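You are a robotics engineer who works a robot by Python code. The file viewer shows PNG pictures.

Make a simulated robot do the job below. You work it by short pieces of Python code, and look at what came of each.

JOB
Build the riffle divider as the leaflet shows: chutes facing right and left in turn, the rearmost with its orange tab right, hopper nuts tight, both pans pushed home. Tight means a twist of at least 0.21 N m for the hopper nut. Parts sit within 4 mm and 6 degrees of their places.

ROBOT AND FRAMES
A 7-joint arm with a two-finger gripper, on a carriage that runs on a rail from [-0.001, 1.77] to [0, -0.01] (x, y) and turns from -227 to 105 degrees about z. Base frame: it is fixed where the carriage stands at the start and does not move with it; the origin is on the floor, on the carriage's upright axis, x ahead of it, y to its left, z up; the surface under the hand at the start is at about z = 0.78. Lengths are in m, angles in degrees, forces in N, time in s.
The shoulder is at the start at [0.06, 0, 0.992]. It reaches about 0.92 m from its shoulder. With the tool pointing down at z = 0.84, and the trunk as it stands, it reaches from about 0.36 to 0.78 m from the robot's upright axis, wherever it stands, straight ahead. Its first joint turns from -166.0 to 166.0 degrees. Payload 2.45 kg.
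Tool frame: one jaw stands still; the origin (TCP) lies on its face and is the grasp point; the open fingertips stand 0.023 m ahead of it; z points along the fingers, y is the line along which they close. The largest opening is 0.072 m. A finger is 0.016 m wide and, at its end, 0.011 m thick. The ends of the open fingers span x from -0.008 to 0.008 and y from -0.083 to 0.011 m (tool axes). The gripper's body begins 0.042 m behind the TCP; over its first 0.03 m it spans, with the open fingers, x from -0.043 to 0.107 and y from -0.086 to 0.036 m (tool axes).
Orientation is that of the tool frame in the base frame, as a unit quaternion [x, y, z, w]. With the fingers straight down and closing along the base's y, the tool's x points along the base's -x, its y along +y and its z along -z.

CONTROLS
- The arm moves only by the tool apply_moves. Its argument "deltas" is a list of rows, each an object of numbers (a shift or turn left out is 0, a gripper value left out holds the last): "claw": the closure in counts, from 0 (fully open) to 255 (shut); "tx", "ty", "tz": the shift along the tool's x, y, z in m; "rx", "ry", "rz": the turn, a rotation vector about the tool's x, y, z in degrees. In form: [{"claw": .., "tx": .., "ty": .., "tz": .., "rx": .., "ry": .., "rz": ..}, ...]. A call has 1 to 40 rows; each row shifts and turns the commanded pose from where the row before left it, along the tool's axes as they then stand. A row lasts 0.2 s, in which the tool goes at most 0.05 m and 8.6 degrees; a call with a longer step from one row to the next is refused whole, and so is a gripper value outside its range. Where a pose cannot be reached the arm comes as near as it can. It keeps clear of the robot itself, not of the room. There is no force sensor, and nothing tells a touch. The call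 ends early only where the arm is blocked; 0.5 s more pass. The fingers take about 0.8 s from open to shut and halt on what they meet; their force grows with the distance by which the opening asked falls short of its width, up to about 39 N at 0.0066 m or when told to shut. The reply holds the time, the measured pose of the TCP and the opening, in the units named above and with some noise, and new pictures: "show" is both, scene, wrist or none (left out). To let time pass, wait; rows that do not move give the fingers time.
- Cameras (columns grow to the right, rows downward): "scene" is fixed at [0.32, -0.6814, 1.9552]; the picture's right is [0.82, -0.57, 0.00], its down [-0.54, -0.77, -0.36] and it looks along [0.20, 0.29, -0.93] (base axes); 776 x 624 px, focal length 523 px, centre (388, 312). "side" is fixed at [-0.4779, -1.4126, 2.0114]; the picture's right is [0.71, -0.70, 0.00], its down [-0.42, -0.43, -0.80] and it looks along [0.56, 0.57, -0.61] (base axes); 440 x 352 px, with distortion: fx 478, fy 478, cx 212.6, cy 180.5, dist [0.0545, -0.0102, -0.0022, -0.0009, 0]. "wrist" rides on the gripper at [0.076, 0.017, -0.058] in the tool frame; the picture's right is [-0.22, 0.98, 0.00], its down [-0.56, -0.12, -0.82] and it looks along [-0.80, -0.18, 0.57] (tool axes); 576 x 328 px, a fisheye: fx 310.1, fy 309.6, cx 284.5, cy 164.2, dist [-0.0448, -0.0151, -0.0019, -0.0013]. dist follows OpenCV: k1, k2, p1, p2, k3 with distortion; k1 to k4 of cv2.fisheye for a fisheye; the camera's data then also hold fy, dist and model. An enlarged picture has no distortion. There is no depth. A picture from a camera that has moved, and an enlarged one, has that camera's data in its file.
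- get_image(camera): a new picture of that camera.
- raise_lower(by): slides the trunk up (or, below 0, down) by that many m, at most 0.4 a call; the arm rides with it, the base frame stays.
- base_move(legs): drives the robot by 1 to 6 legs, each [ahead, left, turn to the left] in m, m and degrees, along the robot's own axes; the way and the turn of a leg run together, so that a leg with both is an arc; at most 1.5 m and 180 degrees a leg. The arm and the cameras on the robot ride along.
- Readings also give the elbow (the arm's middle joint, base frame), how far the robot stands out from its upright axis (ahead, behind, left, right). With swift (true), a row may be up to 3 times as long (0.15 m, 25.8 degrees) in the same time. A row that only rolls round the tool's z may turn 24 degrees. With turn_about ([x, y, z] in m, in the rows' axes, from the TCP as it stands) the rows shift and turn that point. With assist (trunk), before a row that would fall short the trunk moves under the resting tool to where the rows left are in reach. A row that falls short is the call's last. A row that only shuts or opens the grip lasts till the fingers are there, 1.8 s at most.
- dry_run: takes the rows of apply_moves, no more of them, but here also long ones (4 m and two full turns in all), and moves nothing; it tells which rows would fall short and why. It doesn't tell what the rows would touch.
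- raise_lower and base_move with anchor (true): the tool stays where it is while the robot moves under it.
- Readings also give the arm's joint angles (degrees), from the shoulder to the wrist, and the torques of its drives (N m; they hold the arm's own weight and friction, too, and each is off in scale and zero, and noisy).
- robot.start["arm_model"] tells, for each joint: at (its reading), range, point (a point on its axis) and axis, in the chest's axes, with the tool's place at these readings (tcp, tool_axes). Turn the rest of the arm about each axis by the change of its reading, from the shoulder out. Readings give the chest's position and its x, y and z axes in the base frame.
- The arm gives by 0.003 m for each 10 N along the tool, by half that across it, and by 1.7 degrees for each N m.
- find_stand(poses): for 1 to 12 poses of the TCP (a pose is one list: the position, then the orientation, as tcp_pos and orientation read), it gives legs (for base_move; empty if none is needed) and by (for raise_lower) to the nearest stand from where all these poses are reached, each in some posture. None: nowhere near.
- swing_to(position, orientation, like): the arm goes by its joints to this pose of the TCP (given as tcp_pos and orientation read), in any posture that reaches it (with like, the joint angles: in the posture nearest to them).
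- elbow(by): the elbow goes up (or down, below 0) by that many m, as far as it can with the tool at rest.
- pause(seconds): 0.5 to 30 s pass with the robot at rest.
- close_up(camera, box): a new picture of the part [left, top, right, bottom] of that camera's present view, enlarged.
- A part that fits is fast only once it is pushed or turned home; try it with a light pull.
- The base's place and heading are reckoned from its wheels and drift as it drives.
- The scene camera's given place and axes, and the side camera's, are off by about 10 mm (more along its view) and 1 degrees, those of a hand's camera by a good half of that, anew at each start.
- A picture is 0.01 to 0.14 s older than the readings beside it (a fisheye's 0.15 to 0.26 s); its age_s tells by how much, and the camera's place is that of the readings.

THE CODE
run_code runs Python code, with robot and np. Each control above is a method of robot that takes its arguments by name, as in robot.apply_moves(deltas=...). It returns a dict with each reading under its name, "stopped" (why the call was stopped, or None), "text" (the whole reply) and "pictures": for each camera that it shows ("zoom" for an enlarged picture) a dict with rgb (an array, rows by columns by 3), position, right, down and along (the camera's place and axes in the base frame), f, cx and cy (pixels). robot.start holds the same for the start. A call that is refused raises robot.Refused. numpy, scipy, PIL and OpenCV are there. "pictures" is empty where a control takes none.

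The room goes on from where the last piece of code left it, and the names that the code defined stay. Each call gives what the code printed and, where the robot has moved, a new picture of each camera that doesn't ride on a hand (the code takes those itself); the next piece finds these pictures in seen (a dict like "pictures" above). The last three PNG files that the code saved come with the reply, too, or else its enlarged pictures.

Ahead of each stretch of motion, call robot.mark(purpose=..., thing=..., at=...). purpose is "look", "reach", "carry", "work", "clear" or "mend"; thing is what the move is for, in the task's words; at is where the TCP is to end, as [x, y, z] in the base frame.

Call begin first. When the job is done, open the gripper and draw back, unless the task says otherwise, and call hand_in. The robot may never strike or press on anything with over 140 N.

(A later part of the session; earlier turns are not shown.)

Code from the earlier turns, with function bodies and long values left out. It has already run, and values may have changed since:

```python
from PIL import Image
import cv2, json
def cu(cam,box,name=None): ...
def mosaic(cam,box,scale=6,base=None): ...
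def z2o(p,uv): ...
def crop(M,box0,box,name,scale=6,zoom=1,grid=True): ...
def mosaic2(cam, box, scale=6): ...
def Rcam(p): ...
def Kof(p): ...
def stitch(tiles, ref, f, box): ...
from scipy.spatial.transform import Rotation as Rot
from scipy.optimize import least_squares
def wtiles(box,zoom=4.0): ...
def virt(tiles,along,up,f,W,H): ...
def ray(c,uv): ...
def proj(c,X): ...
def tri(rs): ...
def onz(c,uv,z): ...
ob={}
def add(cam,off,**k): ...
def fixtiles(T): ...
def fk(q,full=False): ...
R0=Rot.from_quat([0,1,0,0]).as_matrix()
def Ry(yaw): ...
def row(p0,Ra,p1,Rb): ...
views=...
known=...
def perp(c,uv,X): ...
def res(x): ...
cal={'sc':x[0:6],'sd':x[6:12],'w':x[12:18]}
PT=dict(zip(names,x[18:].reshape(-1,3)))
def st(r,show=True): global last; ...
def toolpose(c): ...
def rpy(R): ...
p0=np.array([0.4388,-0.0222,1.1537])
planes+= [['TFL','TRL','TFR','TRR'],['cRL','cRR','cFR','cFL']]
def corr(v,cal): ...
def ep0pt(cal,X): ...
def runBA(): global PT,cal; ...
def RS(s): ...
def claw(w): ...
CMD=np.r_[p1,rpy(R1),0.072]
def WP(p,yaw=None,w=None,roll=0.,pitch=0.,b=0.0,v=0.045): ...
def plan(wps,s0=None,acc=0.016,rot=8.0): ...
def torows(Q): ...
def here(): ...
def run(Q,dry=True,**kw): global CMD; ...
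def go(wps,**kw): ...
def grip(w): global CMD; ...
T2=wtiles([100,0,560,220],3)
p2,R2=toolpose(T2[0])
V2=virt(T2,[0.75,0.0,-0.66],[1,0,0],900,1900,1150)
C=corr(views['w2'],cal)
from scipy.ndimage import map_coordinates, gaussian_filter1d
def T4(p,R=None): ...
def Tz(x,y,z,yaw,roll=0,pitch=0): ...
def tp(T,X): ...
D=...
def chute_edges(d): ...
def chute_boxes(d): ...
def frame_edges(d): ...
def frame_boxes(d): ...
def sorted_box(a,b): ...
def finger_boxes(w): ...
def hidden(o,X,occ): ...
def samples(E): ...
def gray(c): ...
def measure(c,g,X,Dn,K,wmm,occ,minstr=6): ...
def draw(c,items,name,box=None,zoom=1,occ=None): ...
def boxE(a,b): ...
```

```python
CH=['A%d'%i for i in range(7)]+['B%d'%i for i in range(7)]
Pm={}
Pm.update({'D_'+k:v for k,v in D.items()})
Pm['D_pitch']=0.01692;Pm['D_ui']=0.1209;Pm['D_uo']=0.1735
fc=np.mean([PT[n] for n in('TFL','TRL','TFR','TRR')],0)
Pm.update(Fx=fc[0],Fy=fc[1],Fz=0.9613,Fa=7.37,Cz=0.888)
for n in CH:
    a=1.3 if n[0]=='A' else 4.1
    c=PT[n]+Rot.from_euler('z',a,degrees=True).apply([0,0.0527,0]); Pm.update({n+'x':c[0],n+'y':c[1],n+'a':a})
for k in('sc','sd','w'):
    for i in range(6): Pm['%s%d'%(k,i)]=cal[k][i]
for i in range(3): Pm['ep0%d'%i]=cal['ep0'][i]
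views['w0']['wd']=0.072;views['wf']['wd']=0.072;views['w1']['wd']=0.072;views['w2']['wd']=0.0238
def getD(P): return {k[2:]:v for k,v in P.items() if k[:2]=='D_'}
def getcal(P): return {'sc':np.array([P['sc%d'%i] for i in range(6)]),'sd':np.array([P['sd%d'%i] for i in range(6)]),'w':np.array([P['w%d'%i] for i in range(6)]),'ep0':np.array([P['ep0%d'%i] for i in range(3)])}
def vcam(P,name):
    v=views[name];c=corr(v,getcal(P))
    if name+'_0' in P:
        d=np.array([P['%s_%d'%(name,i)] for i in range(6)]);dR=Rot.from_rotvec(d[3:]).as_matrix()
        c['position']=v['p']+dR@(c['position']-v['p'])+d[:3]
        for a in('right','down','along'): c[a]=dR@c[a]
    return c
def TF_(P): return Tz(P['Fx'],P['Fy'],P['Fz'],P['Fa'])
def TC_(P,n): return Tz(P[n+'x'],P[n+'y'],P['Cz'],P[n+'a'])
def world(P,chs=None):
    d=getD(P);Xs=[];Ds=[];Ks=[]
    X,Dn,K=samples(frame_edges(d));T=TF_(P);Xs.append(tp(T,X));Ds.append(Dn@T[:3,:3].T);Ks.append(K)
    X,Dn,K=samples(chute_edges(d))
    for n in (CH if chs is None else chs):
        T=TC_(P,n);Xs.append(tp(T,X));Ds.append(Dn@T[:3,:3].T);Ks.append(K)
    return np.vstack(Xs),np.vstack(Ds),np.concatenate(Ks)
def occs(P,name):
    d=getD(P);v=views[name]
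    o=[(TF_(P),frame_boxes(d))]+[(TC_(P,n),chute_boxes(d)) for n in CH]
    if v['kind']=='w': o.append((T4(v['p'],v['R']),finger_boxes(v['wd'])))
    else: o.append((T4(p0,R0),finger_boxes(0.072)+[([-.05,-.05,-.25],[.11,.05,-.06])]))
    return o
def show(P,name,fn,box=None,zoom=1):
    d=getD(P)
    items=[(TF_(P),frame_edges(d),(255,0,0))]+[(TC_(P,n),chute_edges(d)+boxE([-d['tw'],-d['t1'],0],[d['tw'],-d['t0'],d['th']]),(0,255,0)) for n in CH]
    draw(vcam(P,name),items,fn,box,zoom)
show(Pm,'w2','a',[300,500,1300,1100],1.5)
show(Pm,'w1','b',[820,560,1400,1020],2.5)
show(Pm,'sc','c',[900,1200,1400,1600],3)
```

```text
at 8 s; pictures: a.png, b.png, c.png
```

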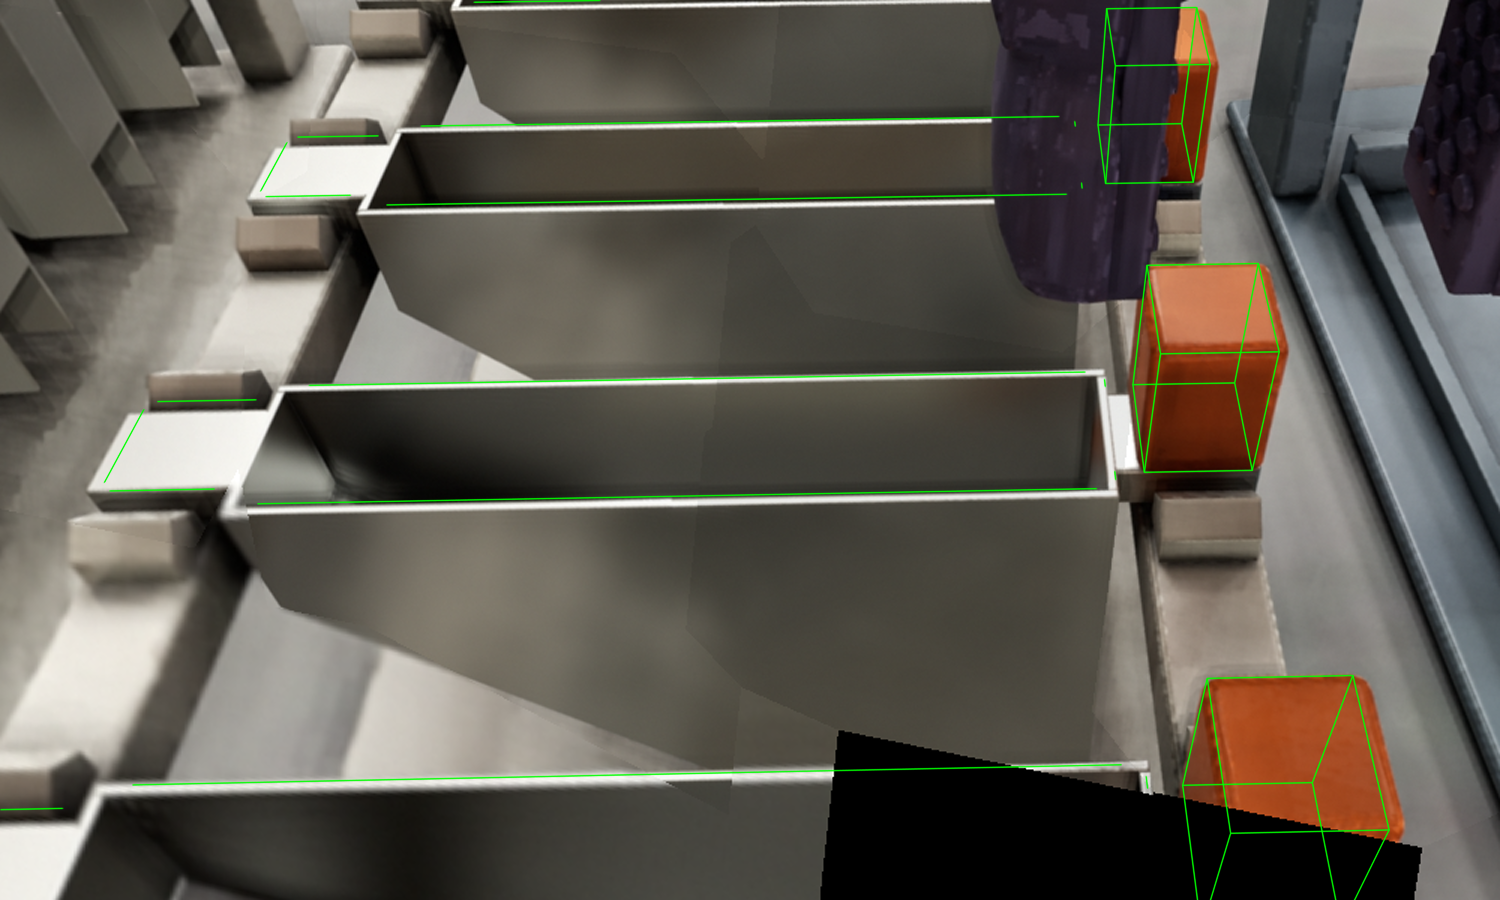

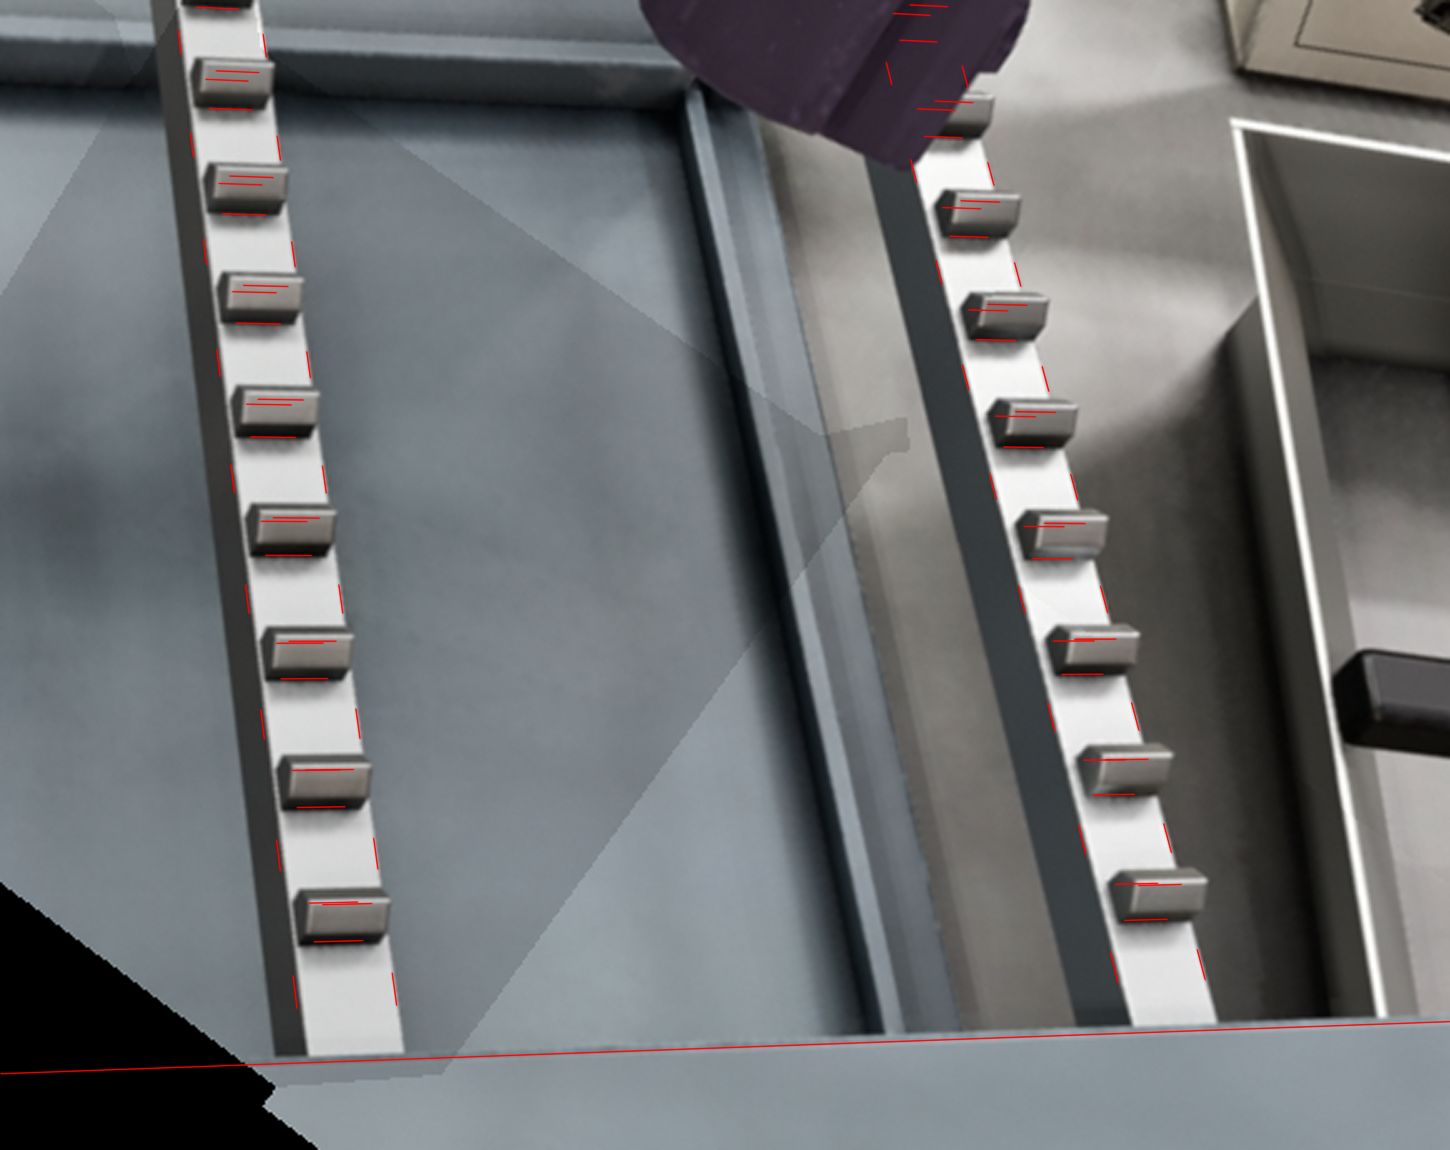

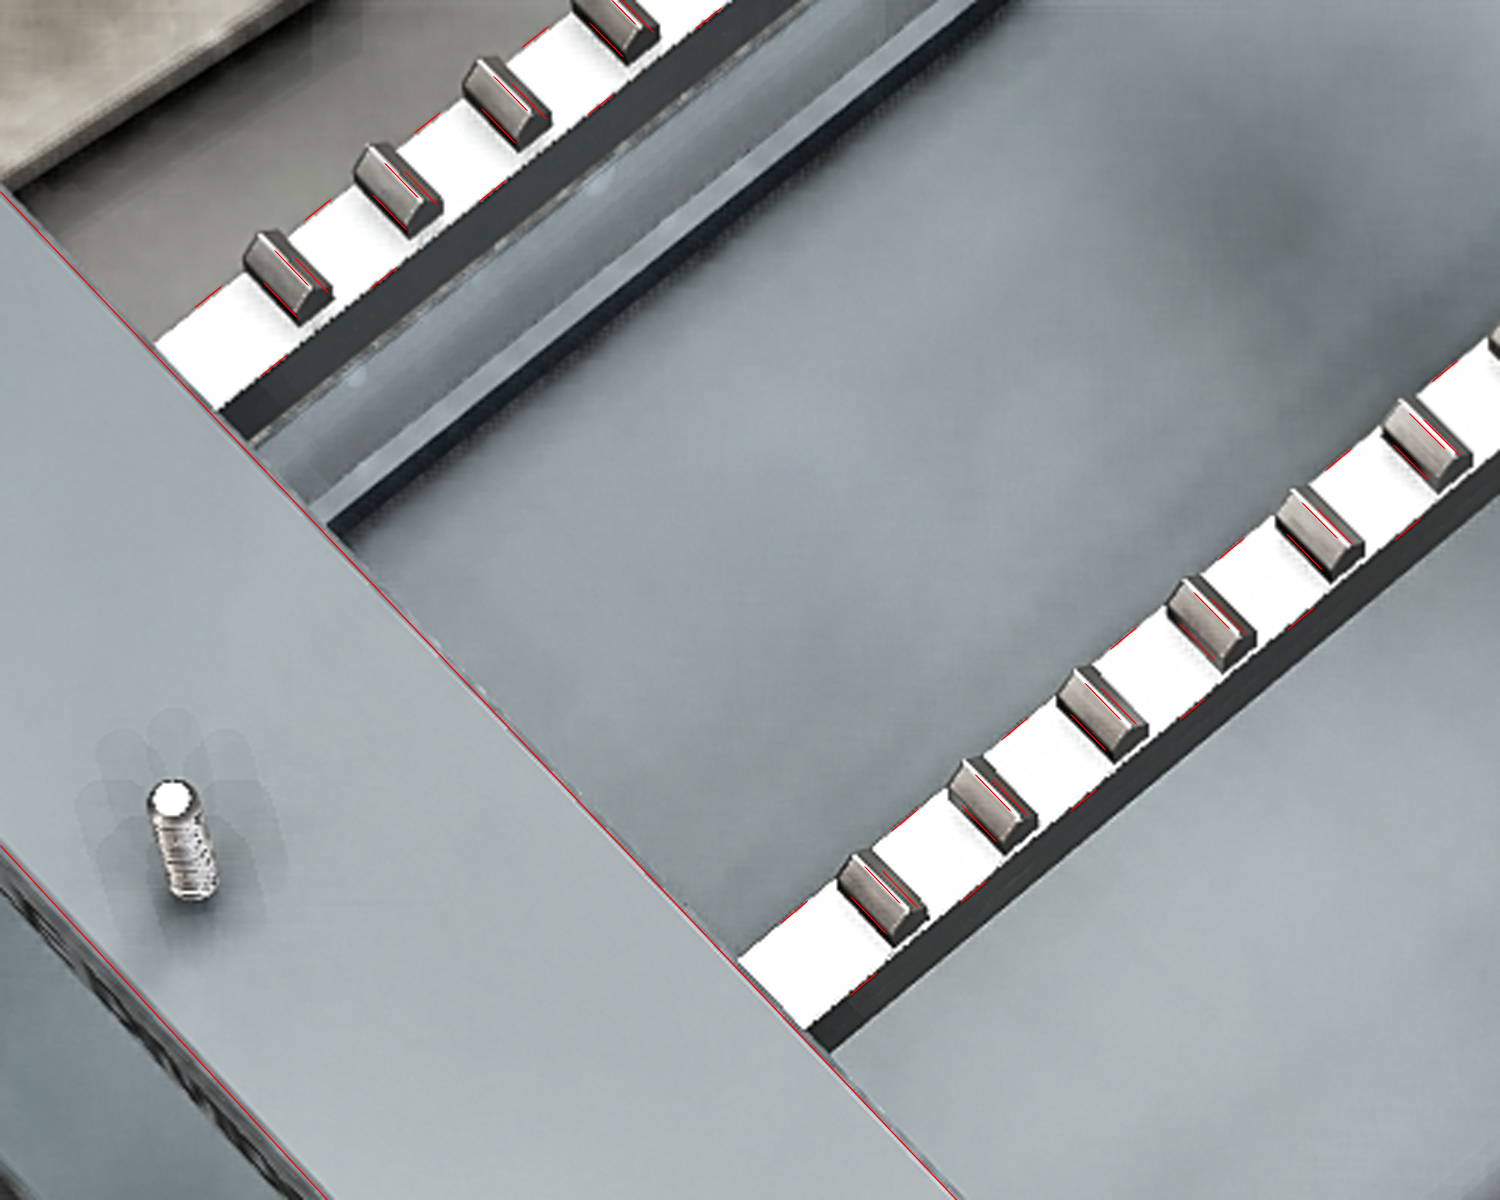

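```python
Tt=wtiles([160,0,460,180],3)
def warp_to(a,b):
    Hm=Kof(b)@np.linalg.inv(Kof(a)); h,w=b['rgb'].shape[:2]
    return cv2.warpPerspective(a['rgb'],Hm,(w,h)),cv2.warpPerspective(np.full(a['rgb'].shape[:2],255,np.uint8),Hm,(w,h))>254
for i,t in enumerate(Tt): print(i,t['f'],t['cx'],t['cy'],t['rgb'].shape,t.get('fy'))
sift=cv2.SIFT_create(contrastThreshold=0.01)
for i in range(len(Tt)):
  for j in range(i+1,len(Tt)):
    im,m=warp_to(Tt[i],Tt[j])
    if m.sum()<15000: continue
    m=cv2.erode(m.astype(np.uint8),np.ones((25,25)),borderValue=0)
    g1=cv2.cvtColor(im,cv2.COLOR_RGB2GRAY);g2=cv2.cvtColor(Tt[j]['rgb'],cv2.COLOR_RGB2GRAY)
    pts=cv2.goodFeaturesToTrack(g1,30,0.05,8,mask=m)
    if pts is None: continue
    q,s_,e=cv2.calcOpticalFlowPyrLK(g1,g2,pts,None,winSize=(15,15),maxLevel=1)
    dd=(q-pts)[s_[:,0]>0,0]; print(i,j,len(dd),np.median(dd,0).round(2),np.std(dd,0).round(2))
Image.fromarray(np.hstack([Tt[1]['rgb'],Tt[2]['rgb']])).save('a.png')
```

```text
0 1232.6 620.1 797.1 (576, 576, 3) None
1 1345.7 319.7 817.5 (576, 576, 3) None
2 1260.2 9.6 802.1 (576, 576, 3) None
3 1069.9 -235.4 765.6 (576, 576, 3) None
4 1451.9 647.1 491.5 (576, 576, 3) None
5 1555.2 321.5 494.9 (576, 576, 3) None
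6 1490.5 -12.9 494.2 (576, 576, 3) None
7 1248.1 -271.8 477.4 (576, 576, 3) None
0 1 30 [-0.07  0.35] [4.24 8.08]
0 4 9 [0.42 0.16] [13.15 21.31]
0 5 28 [-1.33 -1.77] [27.23 24.48]
1 2 20 [ 0.25 -0.01] [0.4  1.09]
1 4 30 [-0.15 -0.25] [1.95 4.18]
1 5 17 [0.54 0.26] [0.42 0.96]
1 6 11 [0.39 0.23] [0.33 0.17]
2 3 23 [-0.12  0.05] [26.04  4.25]
2 5 14 [-0.29  0.38] [56.21  1.83]
2 6 12 [ 0.41 -0.  ] [9.11 1.45]
2 7 30 [0.04 0.06] [5.92 1.04]
3 6 22 [ 8.19 -1.13] [108.04  17.53]
3 7 10 [-0.09  0.08] [0.22 0.16]
4 5 30 [0.15 0.3 ] [1.12 4.74]
5 6 9 [-0.33 -0.1 ] [0.27 0.21]
6 7 27 [-3.5  0.2] [40.38  4.98]
at 8 s; pictures: a.png
```

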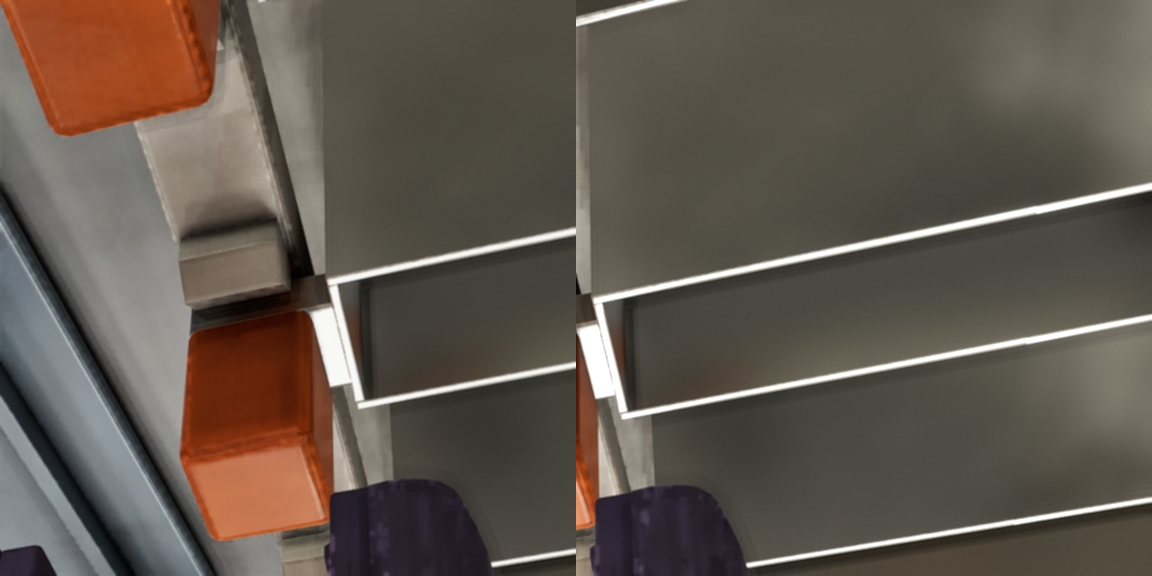

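```python
def frame_edges(d):
    E=[]
    for s in(1,-1):
        for k in range(14):
            u=(k-6.5)*d['pitch']
            for v in(d['vi'],d['vo']): E.append(([u-.002,s*v,d['zr']],[u+.002,s*v,d['zr']],'s',1))
        for k in range(13):
            u=(k-6)*d['pitch']
            E.append(([u,s*(d['tv0']+.003),d['zt']],[u,s*(d['tv1']-.003),d['zt']],'r',2))
        E.append(([s*d['ui'],-d['hb']+.005,0],[s*d['ui'],d['hb']-.005,0],'b',10))
        E.append(([s*d['uo'],-d['hb']+.005,0],[s*d['uo'],d['hb']-.005,0],'b',10))
        for q in(1,-1): E.append(([s*(d['ui']+.004),q*d['hb'],0],[s*(d['uo']-.004),q*d['hb'],0],'b',4))
    return E
Pm.update(D_lw=0.005,D_tw=0.005,D_t1=0.059,D_ll=0.059,D_cl=0.0445,D_cw=0.0074,D_vi=0.047,D_vo=0.059,D_tv0=0.047,D_tv1=0.059,D_ttw=0.003)
for vn in('w0','w1','w2'):
    for i in range(6): Pm['%s_%d'%(vn,i)]=0.
prior={}
for k,(a,b) in dict(sc=(.01,.012),sd=(.01,.012),w=(.004,.007),w0_=(.0006,.002),w1_=(.0006,.002),w2_=(.0006,.002)).items():
    for i in range(6): prior['%s%d'%(k,i)]=(0,a if i<3 else b)
prior.update(ep00=(0,.001),ep01=(0,.001),ep02=(0,.006))
fing=[('wf',(555,637),[0.008,0,0.023]),('wf',(1207,718),[-0.008,-0.0718,0.023]),('wf',(1238,833),[0.008,-0.0718,0.023]),('w2',(1063,698),[0.008,0,0.023]),('w2',(1265,695),[0.008,-0.0238,0.023])]
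def bigfit(P,free,vns,wmm):
    X,Dn,K=world(P);Ms={}
    for vn in vns:
        c=vcam(P,vn);ok,M,n,sc=measure(c,gray(views[vn]['cam']),X,Dn,K,wmm,occs(P,vn))
        sig=np.maximum(0.6,0.15*sc)*np.where(K=='b',3,1);Ms[vn]=(ok,M,n,sig)
    x0=np.array([P[k] for k in free]);scl=np.array([0.1 if (k[-1]=='a') else 0.001 for k in free])
    def res(x,parts=False):
        Q=dict(P);Q.update(zip(free,x));X,_,_=world(Q);r=[]
        for vn,(ok,M,n,sig) in Ms.items(): r.append(((proj(vcam(Q,vn),X[ok])-M[ok])*n[ok]).sum(1)/sig[ok])
        if parts: return r
        cl=getcal(Q);e=[]
        for vn,uv,pt in fing:
            v=dict(views[vn]);v['ep']=None;e+=list(np.array(perp(corr(v,cl),uv,v['p']+v['R']@pt))/0.0006)
        for vn,uv,pt,s in known[3:]: e+=list(np.array(perp(vcam(Q,vn),uv,ep0pt(cl,p0+R0@pt)))/s)
        e+=[(Q[k]-prior[k][0])/prior[k][1] for k in free if k in prior]
        e+=[(Q[k]-P[k])/(s*20) for k,s in zip(free,scl)]
        rr=np.concatenate(r);rr=rr/np.sqrt(np.sqrt(1+rr**2))*0.5
        return np.r_[rr,e]
    s=least_squares(res,x0,x_scale=scl,max_nfev=6)
    P.update(zip(free,s.x));print(wmm,round(s.cost,1),{vn:(len(r),round(float(np.median(np.abs(r))),2)) for vn,r in zip(Ms,res(s.x,True))})
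    return s
free=[k for k in Pm if k[:2]!='D_']+['D_'+k for k in 'cl cw lw ll ui uo hb vi vo zr pitch zt'.split()]
for w in(1.8,1.2,0.8): s=bigfit(Pm,free,['sc','sd','w0','w1','w2'],w)
print({k:round(v*1000,2) for k,v in getD(Pm).items()})
print({k:round(Pm[k],4) for k in('Fx','Fy','Fz','Fa','Cz')})
for n in CH: print(n,round(Pm[n+'x'],4),round(Pm[n+'y'],4),round(Pm[n+'a'],2))
for k in('sc','sd','w','w0_','w1_','w2_'): v=np.array([Pm[k+str(i)] for i in range(6)]);print(k,v[:3]*1000,np.degrees(v[3:]))
print(getcal(Pm)['ep0'])
```

```text
1.8 73.6 {'sc': (640, 0.16), 'sd': (672, 0.25), 'w0': (535, 0.22), 'w1': (278, 0.2), 'w2': (205, 0.5)}
1.2 57.9 {'sc': (628, 0.12), 'sd': (675, 0.21), 'w0': (525, 0.21), 'w1': (271, 0.19), 'w2': (198, 0.16)}
0.8 53.0 {'sc': (628, 0.11), 'sd': (677, 0.21), 'w0': (523, 0.19), 'w1': (271, 0.17), 'w2': (198, 0.16)}
{'cl': np.float64(41.35), 'cw': np.float64(7.58), 'lw': np.float64(4.87), 'll': np.float64(62.46), 'lt': 4.0, 't0': 47.0, 't1': 59.0, 'tw': 5.0, 'th': 19.0, 'ui': np.float64(120.32), 'uo': np.float64(174.02), 'hb': np.float64(109.03), 'tb': 14.0, 'vi': np.float64(46.53), 'vo': np.float64(58.21), 'zr': np.float64(-7.14), 'tr': 8.0, 'pitch': np.float64(16.96), 'zt': np.float64(-0.17), 'ttw': 3.0, 'zs': -4.0, 'tv0': 47.0, 'tv1': 59.0, 'us': 158.6, 'zst': 24.3}
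{'Fx': np.float64(0.6008), 'Fy': np.float64(-0.2716), 'Fz': np.float64(0.9618), 'Fa': np.float64(7.3118), 'Cz': np.float64(0.888)}
A0 0.4614 -0.0548 1.39
A1 0.5033 -0.054 1.38
A2 0.5451 -0.053 1.37
A3 0.5871 -0.052 1.39
A4 0.629 -0.0511 1.41
A5 0.6708 -0.0501 1.42
A6 0.7128 -0.0491 1.42
B0 0.5 0.1307 4.2
B1 0.5418 0.1338 4.22
B2 0.5836 0.1368 4.22
B3 0.6254 0.1399 4.22
B4 0.6671 0.1429 4.3
B5 0.7089 0.1459 4.32
B6 0.7507 0.1489 4.37
sc [-6.146  -3.5675  5.8675] [ 0.398  -0.1785  0.1222]
sd [ 3.5525 -0.8149 -0.776 ] [ 0.2935 -0.3043  0.4251]
w [ 6.2337 -0.9248 -2.9476] [-0.2529 -0.2299 -0.1977]
w0_ [-0.2353  0.2464  0.0074] [-0.0105 -0.0171  0.0107]
w1_ [-0.1701  0.2164 -0.1686] [ 0.0168  0.0477 -0.0535]
w2_ [ 0.267  -0.144   0.4146] [ 0.042  -0.0488  0.0376]
[-0.0002 -0.0002  0.0005]
at 8 s; pictures: none, as the robot has not moved
```

```python
def chute_edges(d):
    cl,cw,lw,ll=d['cl'],d['cw'],d['lw'],d['ll']
    E=[([s*cw,-cl+.002,0],[s*cw,cl-.002,0],'r',14) for s in(1,-1)]
    E+=[([q*(cw-.0008),s*cl,0],[q*(cw-.0018),s*cl,0],'r',1) for s in(1,-1) for q in(1,-1)]
    E+=[([-lw+.001,ll,0],[lw-.001,ll,0],'s',4)]+[([s*lw,cl+.003,0],[s*lw,ll-.001,0],'s',3) for s in(1,-1)]
    return E
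for n in CH: Pm[n+'y']+=0.0033
Pm['D_cl']=0.0446;Pm['D_ll']=0.059
free2=[k for k in free if k not in('D_cl',)]
for w in(0.8,0.7): s=bigfit(Pm,free2,['sc','sd','w0','w1','w2'],w)
s=bigfit(Pm,free,['sc','sd','w0','w1','w2'],0.7)
print({k:round(float(v)*1000,2) for k,v in getD(Pm).items()})
print({k:round(Pm[k],4) for k in('Fx','Fy','Fz','Fa','Cz')})
for n in CH: print(n,round(Pm[n+'x'],4),round(Pm[n+'y'],4),round(Pm[n+'a'],2))
for k in('sc','sd','w','w0_','w1_','w2_'): v=np.array([Pm[k+str(i)] for i in range(6)]);print(k,v[:3]*1000,np.degrees(v[3:]))
d=getD(Pm)
draw(vcam(Pm,'w2'),[(TC_(Pm,'A3'),chute_edges(d)+boxE([-d['tw'],-d['t1'],0],[d['tw'],-d['t0'],d['th']]),(0,255,0)),(T4(p2,R2),boxE([-.008,0,0],[.008,.011,.023])+boxE([-.008,-.0238,0],[.008,-.0348,.023]),(255,255,0))],'a',[330,500,1400,920],1.6)
```

```text
0.8 43.0 {'sc': (663, 0.12), 'sd': (702, 0.23), 'w0': (562, 0.2), 'w1': (285, 0.19), 'w2': (216, 0.18)}
0.7 42.4 {'sc': (663, 0.11), 'sd': (703, 0.22), 'w0': (562, 0.2), 'w1': (286, 0.17), 'w2': (217, 0.17)}
0.7 40.2 {'sc': (663, 0.11), 'sd': (703, 0.21), 'w0': (562, 0.2), 'w1': (286, 0.18), 'w2': (217, 0.17)}
{'cl': 44.38, 'cw': 7.58, 'lw': 4.86, 'll': 59.47, 'lt': 4.0, 't0': 47.0, 't1': 59.0, 'tw': 5.0, 'th': 19.0, 'ui': 120.2, 'uo': 174.08, 'hb': 109.07, 'tb': 14.0, 'vi': 46.54, 'vo': 58.22, 'zr': -7.2, 'tr': 8.0, 'pitch': 16.96, 'zt': -0.24, 'ttw': 3.0, 'zs': -4.0, 'tv0': 47.0, 'tv1': 59.0, 'us': 158.6, 'zst': 24.3}
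{'Fx': np.float64(0.6009), 'Fy': np.float64(-0.2716), 'Fz': np.float64(0.9618), 'Fa': np.float64(7.3112), 'Cz': np.float64(0.888)}
A0 0.4613 -0.0519 1.38
A1 0.5032 -0.051 1.38
A2 0.5451 -0.05 1.36
A3 0.587 -0.049 1.39
A4 0.6289 -0.048 1.41
A5 0.6708 -0.047 1.42
A6 0.7128 -0.0461 1.42
B0 0.4998 0.1337 4.19
B1 0.5416 0.1368 4.21
B2 0.5834 0.1399 4.22
B3 0.6252 0.143 4.21
B4 0.667 0.1459 4.27
B5 0.7088 0.1489 4.3
B6 0.7506 0.152 4.35
sc [-6.2143 -3.7498  6.147 ] [ 0.3979 -0.1791  0.1199]
sd [ 3.4963 -1.4278 -0.7462] [ 0.3023 -0.3042  0.4317]
w [ 6.2557 -0.9257 -2.9425] [-0.2528 -0.2377 -0.2003]
w0_ [-0.2521  0.2568  0.013 ] [-0.0095 -0.0161  0.0091]
w1_ [-0.2084  0.2214 -0.1587] [ 0.0135  0.0461 -0.0565]
w2_ [ 0.3103 -0.1478  0.3938] [ 0.0432 -0.0477  0.0424]
at 8 s; pictures: a.png
```

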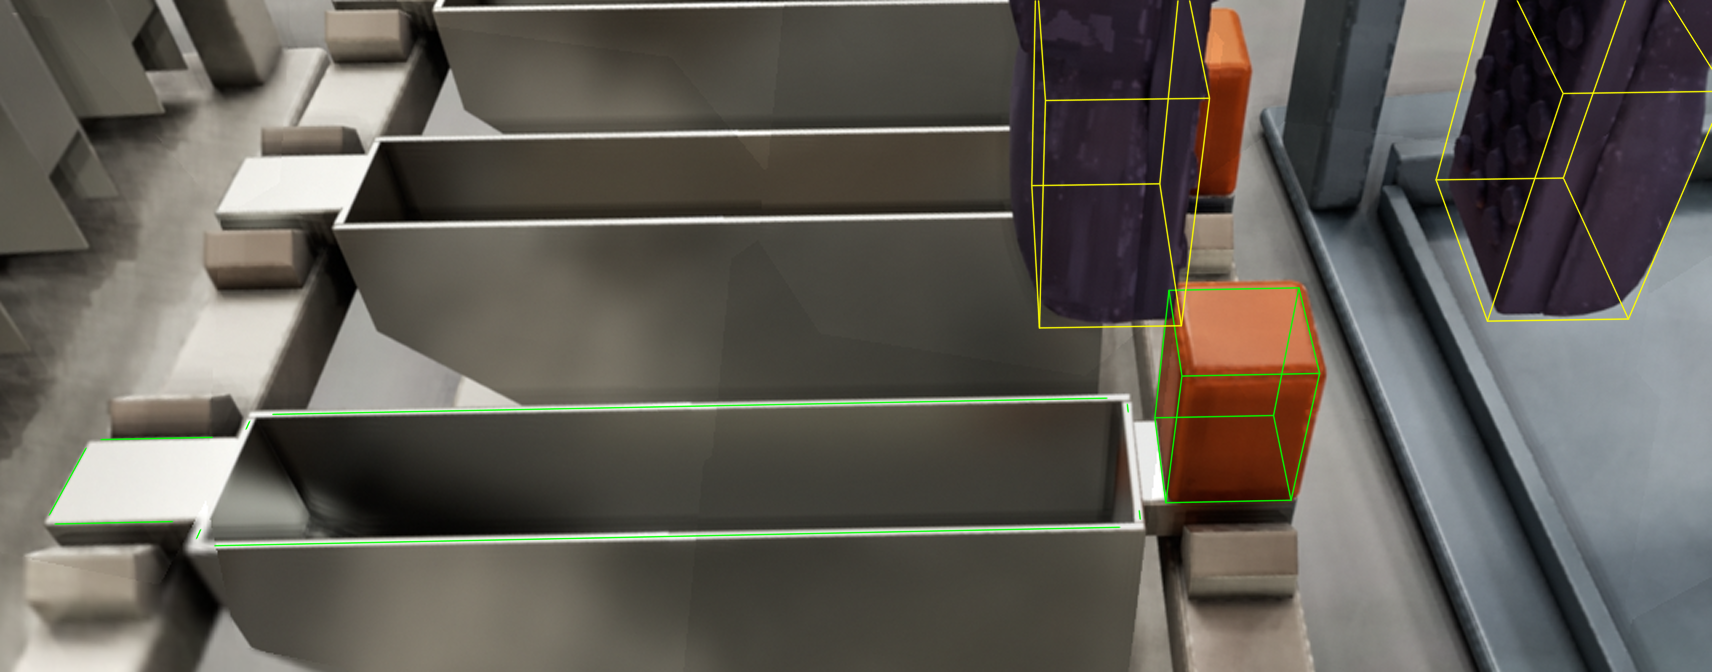

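```python
Pm['D_t0']=0.0472;Pm['D_t1']=0.0592;Pm['D_lt']=0.005;Pm['D_th']=0.0195
HIST=[]
def rebase(p,R):
    global CMD
    e=rpy(R); e[2]=CMD[5]+((e[2]-CMD[5]+180)%360-180)
    CMD=np.r_[p,e,CMD[6]]
rebase(p2+[0.0003,-0.00015,0.0004],R2)
def grasp_pose(n,flip,gap=0.0):
    d=getD(Pm);T=TC_(Pm,n)
    v=(-d['t1']-gap) if flip else (-d['t0']+gap)
    return tp(T,[0,v,0.004+0.023]),Pm[n+'a']-(180 if flip else 0)
pa,ya=grasp_pose('A3',False,0.0012);pb,_=grasp_pose('A3',False,0.0)
go([WP(pa+[0,0,0.016],yaw=ya,b=0.006),WP(pa,v=0.012),WP(pb,w=0.016)])
grip(0.0)
p,R,c=here();print(p,rpy(R),pb)
TW=wtiles([190,0,480,140],3)
V=virt(TW,[0.68,0.18,-0.73],[1,0,0],1000,1300,600)
views['w3']=dict(cam=V,kind='w',p=p,R=R,ep=1,wd=0.012)
d=getD(Pm)
draw(vcam(Pm,'w3'),[(TC_(Pm,'A3'),chute_edges(d)+boxE([-d['tw'],-d['t1'],0],[d['tw'],-d['t0'],d['th']]),(0,255,0)),(TC_(Pm,'A4'),chute_edges(d),(0,255,0))],'a',None,1.3);
```

```text
t 9.2 p [0.5885, -0.0993, 0.9145] rpy [0.12 0.11 1.6 ] w 0.0162 stop None 
  q [-12.0, 48.4, 1.6, 98.7, -11.9, 38.3, -17.3] tau [-0.04, -24.61, 0.5, -3.88, 0.0, -0.07, -0.07] chest [0.0006, -0.0082, 1.1077]
  rows 3 cam-pose [ 0.5877 -0.098   0.9137] err mm [-0.5  -1.85 -1.27] deg [0.08 0.07 0.26]
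t 10.0 p [0.5884, -0.0995, 0.9145] rpy [0.12 0.11 1.6 ] w 0.0121 stop None 
  q [-12.0, 48.4, 1.6, 98.7, -11.9, 38.3, -17.3] tau [-0.65, -25.05, 0.64, -3.83, -0.02, 0.04, -0.06] chest [0.0006, -0.0082, 1.1077]
[ 0.5876 -0.0982  0.9136] [0.0846 0.0659 1.6432] [ 0.5882 -0.0962  0.915 ]
at 10 s; pictures: scene, side, a.png
```

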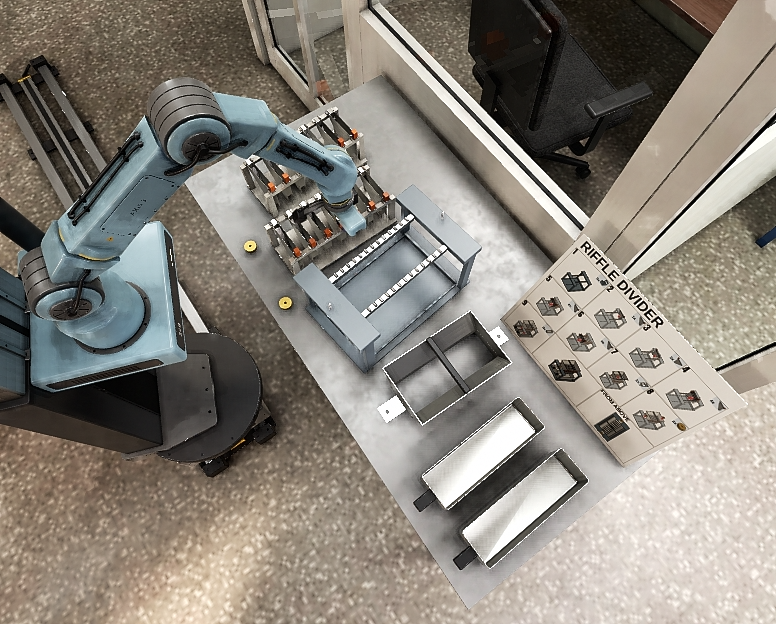

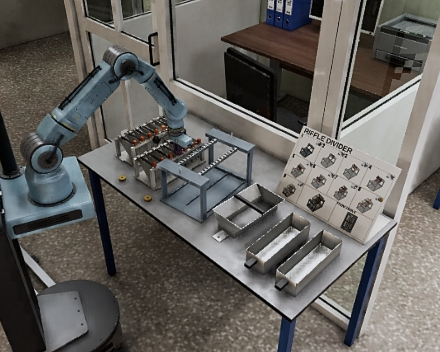

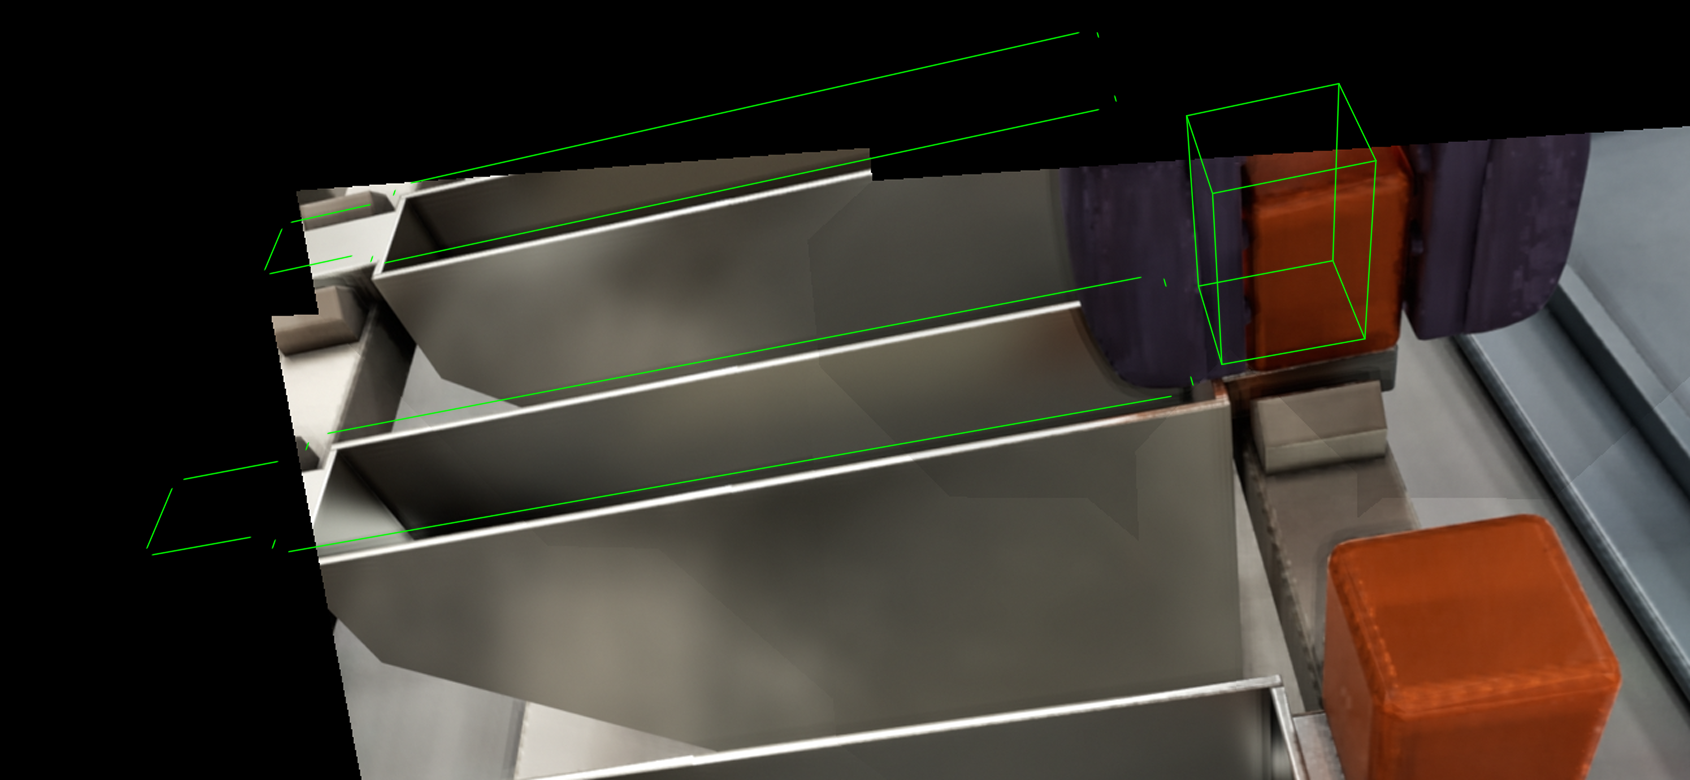

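```python
def wview(box=[30,0,560,200],zoom=3,f=900,W=2100,H=1150,al=(-0.72,-0.1,0.69)):
    T=wtiles(box,zoom);p,R=toolpose(T[0])
    V=virt(T,R@np.array(al),R@[-1,0,0],f,W,H)
    v=dict(cam=V,kind='w',p=p,R=R,ep=1,wd=last['grip_width'],read=np.array(last['tcp_pos']),readR=Rot.from_quat(last['orientation']).as_matrix(),cmd=CMD.copy(),q=last['joint angles'],t=last['time'])
    gray(V);return v
def camat(v,p,R):
    # the view's camera if the tool were truly at p,R
    c=corr(v,getcal(Pm));dR=R@v['R'].T
    c['position']=p+dR@(c['position']-v['p'])
    for a in('right','down','along'): c[a]=dR@c[a]
    return c
def fit6(camf,Xf,K,g,occf,x0,sig,ws=(2.5,1.5,0.9,0.7),verbose=True,pri0=None):
    x=np.array(x0,float);pri0=np.array(x0,float) if pri0 is None else pri0
    for w in ws:
        X,Dn=Xf(x);c=camf(x);ok,M,n,sc=measure(c,g,X,Dn,K,w,occf(x))
        sg=np.maximum(0.6,0.15*sc)*np.where(K=='b',3,1)*max(1,w/1.2)
        def res(x):
            r=((proj(camf(x),Xf(x)[0][ok])-M[ok])*n[ok]).sum(1)/sg[ok]
            return np.r_[r/np.sqrt(np.sqrt(1+r**2))*0.6,(x-pri0)/sig]
        s=least_squares(res,x,x_scale=sig,max_nfev=15);x=s.x
    sd=np.sqrt(np.diag(np.linalg.inv(s.jac.T@s.jac)))
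    if verbose: print('   fit n',ok.sum(),'med',round(float(np.median(np.abs(s.fun[:ok.sum()]))/0.6),2),'sd',(sd*1000).round(2))
    return x,sd
PLACED={}  # slot -> T
INRACK=list(CH)
def static():
    d=getD(Pm);Xs=[];Ds=[];Ks=[];occ=[(TF_(Pm),frame_boxes(d))]
    X,Dn,K=samples(frame_edges(d));T=TF_(Pm);Xs.append(tp(T,X));Ds.append(Dn@T[:3,:3].T);Ks.append(K)
    X,Dn,K=samples(chute_edges(d))
    for n in INRACK:
        T=TC_(Pm,n);Xs.append(tp(T,X));Ds.append(Dn@T[:3,:3].T);Ks.append(K);occ.append((T,chute_boxes(d)))
    for k,T in PLACED.items(): occ.append((T,chute_boxes(d)))
    return np.vstack(Xs),np.vstack(Ds),np.concatenate(Ks),occ
def locate(v,held=None,p_init=None,rmax=0.33):
    X,Dn,K,occ=static();m=np.linalg.norm(X-v['cam']['position'],axis=1)<rmax;X,Dn,K=X[m],Dn[m],K[m]
    pi=(v['p']+v['read'])/2 if p_init is None else p_init
    def pose(x): return pi+x[:3],Rot.from_rotvec(x[3:]).as_matrix()@v['R']
    def occf(x):
        T=T4(*pose(x));return occ+[(T,finger_boxes(v['wd']))]+([(T@held,chute_boxes(getD(Pm)))] if held is not None else [])
    x,sd=fit6(lambda x:camat(v,*pose(x)),lambda x:(X,Dn),K,gray(v['cam']),occf,np.zeros(6),np.array([.0015]*3+[.003]*3))
    p,R=pose(x);v['pv']=p;v['Rv']=R
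    f=lambda a:((a-p)*1000).round(2)
    g=lambda Q:Rot.from_matrix(Q@R.T).as_rotvec(degrees=True).round(2)
    print('   vis',p,rpy(R).round(2),'| cam-vis',f(v['p']),g(v['R']),'read-vis',f(v['read']),g(v['readR']),'cmd-vis',f(v['cmd'][:3]),g(RS(v['cmd'])))
    HIST.append({k:v[k] for k in v if k!='cam'})
    return p,R
def inhand(v,T0):
    d=getD(Pm);X,Dn,K=samples(chute_edges(d));c=camat(v,np.zeros(3),np.eye(3))
    def TT(x): return T4(T0[:3,3]+x[:3],Rot.from_rotvec(x[3:]).as_matrix()@T0[:3,:3])
    piv=np.array([0,-0.053,0.01])
    def TT(x):
        R=Rot.from_rotvec(x[3:]).as_matrix()@T0[:3,:3];return T4(tp(T0,piv)+x[:3]-R@piv,R)
    x,sd=fit6(lambda x:c,lambda x:(tp(TT(x),X),Dn@TT(x)[:3,:3].T),K,gray(v['cam']),lambda x:[(np.eye(4),finger_boxes(v['wd'])),(TT(x),chute_boxes(d)[-1:])],np.zeros(6),np.array([.001,.001,.0007,.01,.005,.01]))
    print('   in hand shift mm',(x[:3]*1000).round(2),'deg',np.degrees(x[3:]).round(2));return TT(x)
INRACK.remove('A3')
v3=wview();p,R=locate(v3)
H0=np.linalg.inv(T4(p,R))@TC_(Pm,'A3');H0[1,3]=0.0472
HELD=inhand(v3,H0);print(HELD)
def overlay(v,p,R,held,name,box=None,zoom=1,extra=[]):
    d=getD(Pm);tabE=boxE([-d['tw'],-d['t1'],0],[d['tw'],-d['t0'],d['th']])
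    it=[(TF_(Pm),frame_edges(d),(255,0,0))]+[(TC_(Pm,n),chute_edges(d),(0,255,0)) for n in INRACK]+[(T,chute_edges(d),(0,255,0)) for T in PLACED.values()]
    if held is not None: it.append((T4(p,R)@held,chute_edges(d)+tabE,(0,200,255)))
    return draw(camat(v,p,R),it+extra,name,box,zoom)
overlay(v3,p,R,HELD,'a');
```

```text
fit n 121 med 0.23 sd [0.1  0.17 0.14 0.85 1.22 1.02]
   vis [ 0.588  -0.098   0.9151] [0.06 0.08 1.63] | cam-vis [-0.39 -0.28 -1.48] [ 0.02 -0.01  0.02] read-vis [ 0.43 -1.54 -0.57] [ 0.05  0.04 -0.02] cmd-vis [ 0.21  1.78 -0.11] [-0.06 -0.08 -0.24]
   fit n 38 med 0.1 sd [0.45 0.56 0.5  5.09 4.57 4.83]
   in hand shift mm [ 0.02  0.04 -0.12] deg [ 0.08 -0.   -0.21]
[[-1.     -0.0005  0.0014 -0.0003]
 [-0.0005  1.      0.0025  0.0472]
 [-0.0014  0.0025 -1.      0.0271]
 [ 0.      0.      0.      1.    ]]
at 10 s; pictures: none, as the robot has not moved
```

```python
def onplane(c,uv,T,ax,val):
    o,dv=ray(c,uv);Ti=np.linalg.inv(T);ol=tp(Ti,o);dl=Ti[:3,:3]@dv;return ol+dl*(val-ol[ax])/dl[ax]
print(onplane(vcam(Pm,'sd'),(40+803/3,320+880/3),TC_(Pm,'A0'),1,-0.0448))
c2=vcam(Pm,'w2')
print('far end',onplane(c2,(330+250/1.6,500+648/1.6),TC_(Pm,'A3'),0,-0.008))
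for uv in[(385,655),(327,762),(248,897),(320,660),(432,571)]: print([ (n,onplane(c2,uv,TC_(Pm,n),0,-0.008)) for n in('B4','B5','B6')])
def slotT(k,left,du=0,dv=0,dz=0):
    d=getD(Pm);return TF_(Pm)@Tz((k-6.5)*d['pitch']+du,dv*(-1 if left else 1),d['zr']+d['lt']+dz,180 if left else 0)
def toolfor(T,held,yawnear):
    Tt=T@np.linalg.inv(held);e=rpy(Tt[:3,:3]);e[2]=yawnear+((e[2]-yawnear+180)%360-180);return Tt[:3,3],e
def WT(T,held,yawnear,**k):
    p,e=toolfor(T,held,yawnear);return WP(p,yaw=e[2],roll=e[0],pitch=e[1],**k)
rebase(p,R)
wps=[WP(p+[0,0,0.012],v=0.02,b=0.005),WP([p[0],p[1],1.105],b=0.05),WT(slotT(13,False,-0.035,0.008,0.115),HELD,0,b=0.04),WT(slotT(13,False,-0.006,0.005,0.04),HELD,0,b=0.015),WT(slotT(13,False,-0.002,0.0005,0.012),HELD,0,v=0.02)]
Q=plan(wps);print(Q);print(robot.dry_run(deltas=torows(Q))['text'])
overlay(v3,p,R,HELD,'a',[300,300,1500,900]);
```

```text
[ 0.0076 -0.0448 -0.0901]
far end [-0.008   0.045  -0.0179]
[('B4', array([-0.008 , -0.0782, -0.0499])), ('B5', array([-0.008 , -0.045 , -0.0909])), ('B6', array([-0.008 , -0.0119, -0.1318]))]
[('B4', array([-0.008 , -0.045 , -0.0916])), ('B5', array([-0.008 , -0.0038, -0.1427])), ('B6', array([-0.008 ,  0.0373, -0.1937]))]
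[('B4', array([-0.008 ,  0.0106, -0.1591])), ('B5', array([-0.008 ,  0.0654, -0.2266])), ('B6', array([-0.008 ,  0.1199, -0.2939]))]
[('B4', array([-0.008 , -0.0616, -0.0505])), ('B5', array([-0.008 , -0.0244, -0.0916])), ('B6', array([-0.008 ,  0.0127, -0.1326]))]
[('B4', array([-0.008 , -0.1002, -0.0226])), ('B5', array([-0.008 , -0.0724, -0.057 ])), ('B6', array([-0.008 , -0.0447, -0.0913]))]
[[ 0.588  -0.098   0.9151  0.0622  0.0754  1.6263  0.    ]
 [ 0.588  -0.098   0.9279  0.0046  0.0056  1.6263  0.    ]
 [ 0.588  -0.098   0.9549  0.      0.      1.6263  0.    ]
 [ 0.588  -0.098   0.995   0.      0.      1.6263  0.    ]
 [ 0.588  -0.098   1.0375  0.      0.      1.6263  0.    ]
 [ 0.5897 -0.1017  1.0795  0.0026  0.0014  1.7314  0.    ]
 [ 0.6031 -0.1313  1.1034  0.0233  0.0128  2.5655  0.    ]
 [ 0.6207 -0.17    1.1038  0.0504  0.0276  3.6526  0.    ]
 [ 0.6383 -0.2086  1.1032  0.0774  0.0425  4.7407  0.    ]
 [ 0.6559 -0.2473  1.1025  0.1045  0.0573  5.8288  0.    ]
 [ 0.6745 -0.2848  1.0978  0.1307  0.0717  6.8841  0.    ]
 [ 0.6942 -0.3007  1.0659  0.142   0.0779  7.34    0.    ]
 [ 0.7074 -0.3006  1.031   0.142   0.0779  7.3404  0.    ]
 [ 0.7124 -0.3029  1.0084  0.142   0.0779  7.3404  0.    ]
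 [ 0.714  -0.3043  0.9986  0.142   0.0779  7.3404  0.    ]]
every row is in reach
at 10 s; pictures: scene, side, a.png
```

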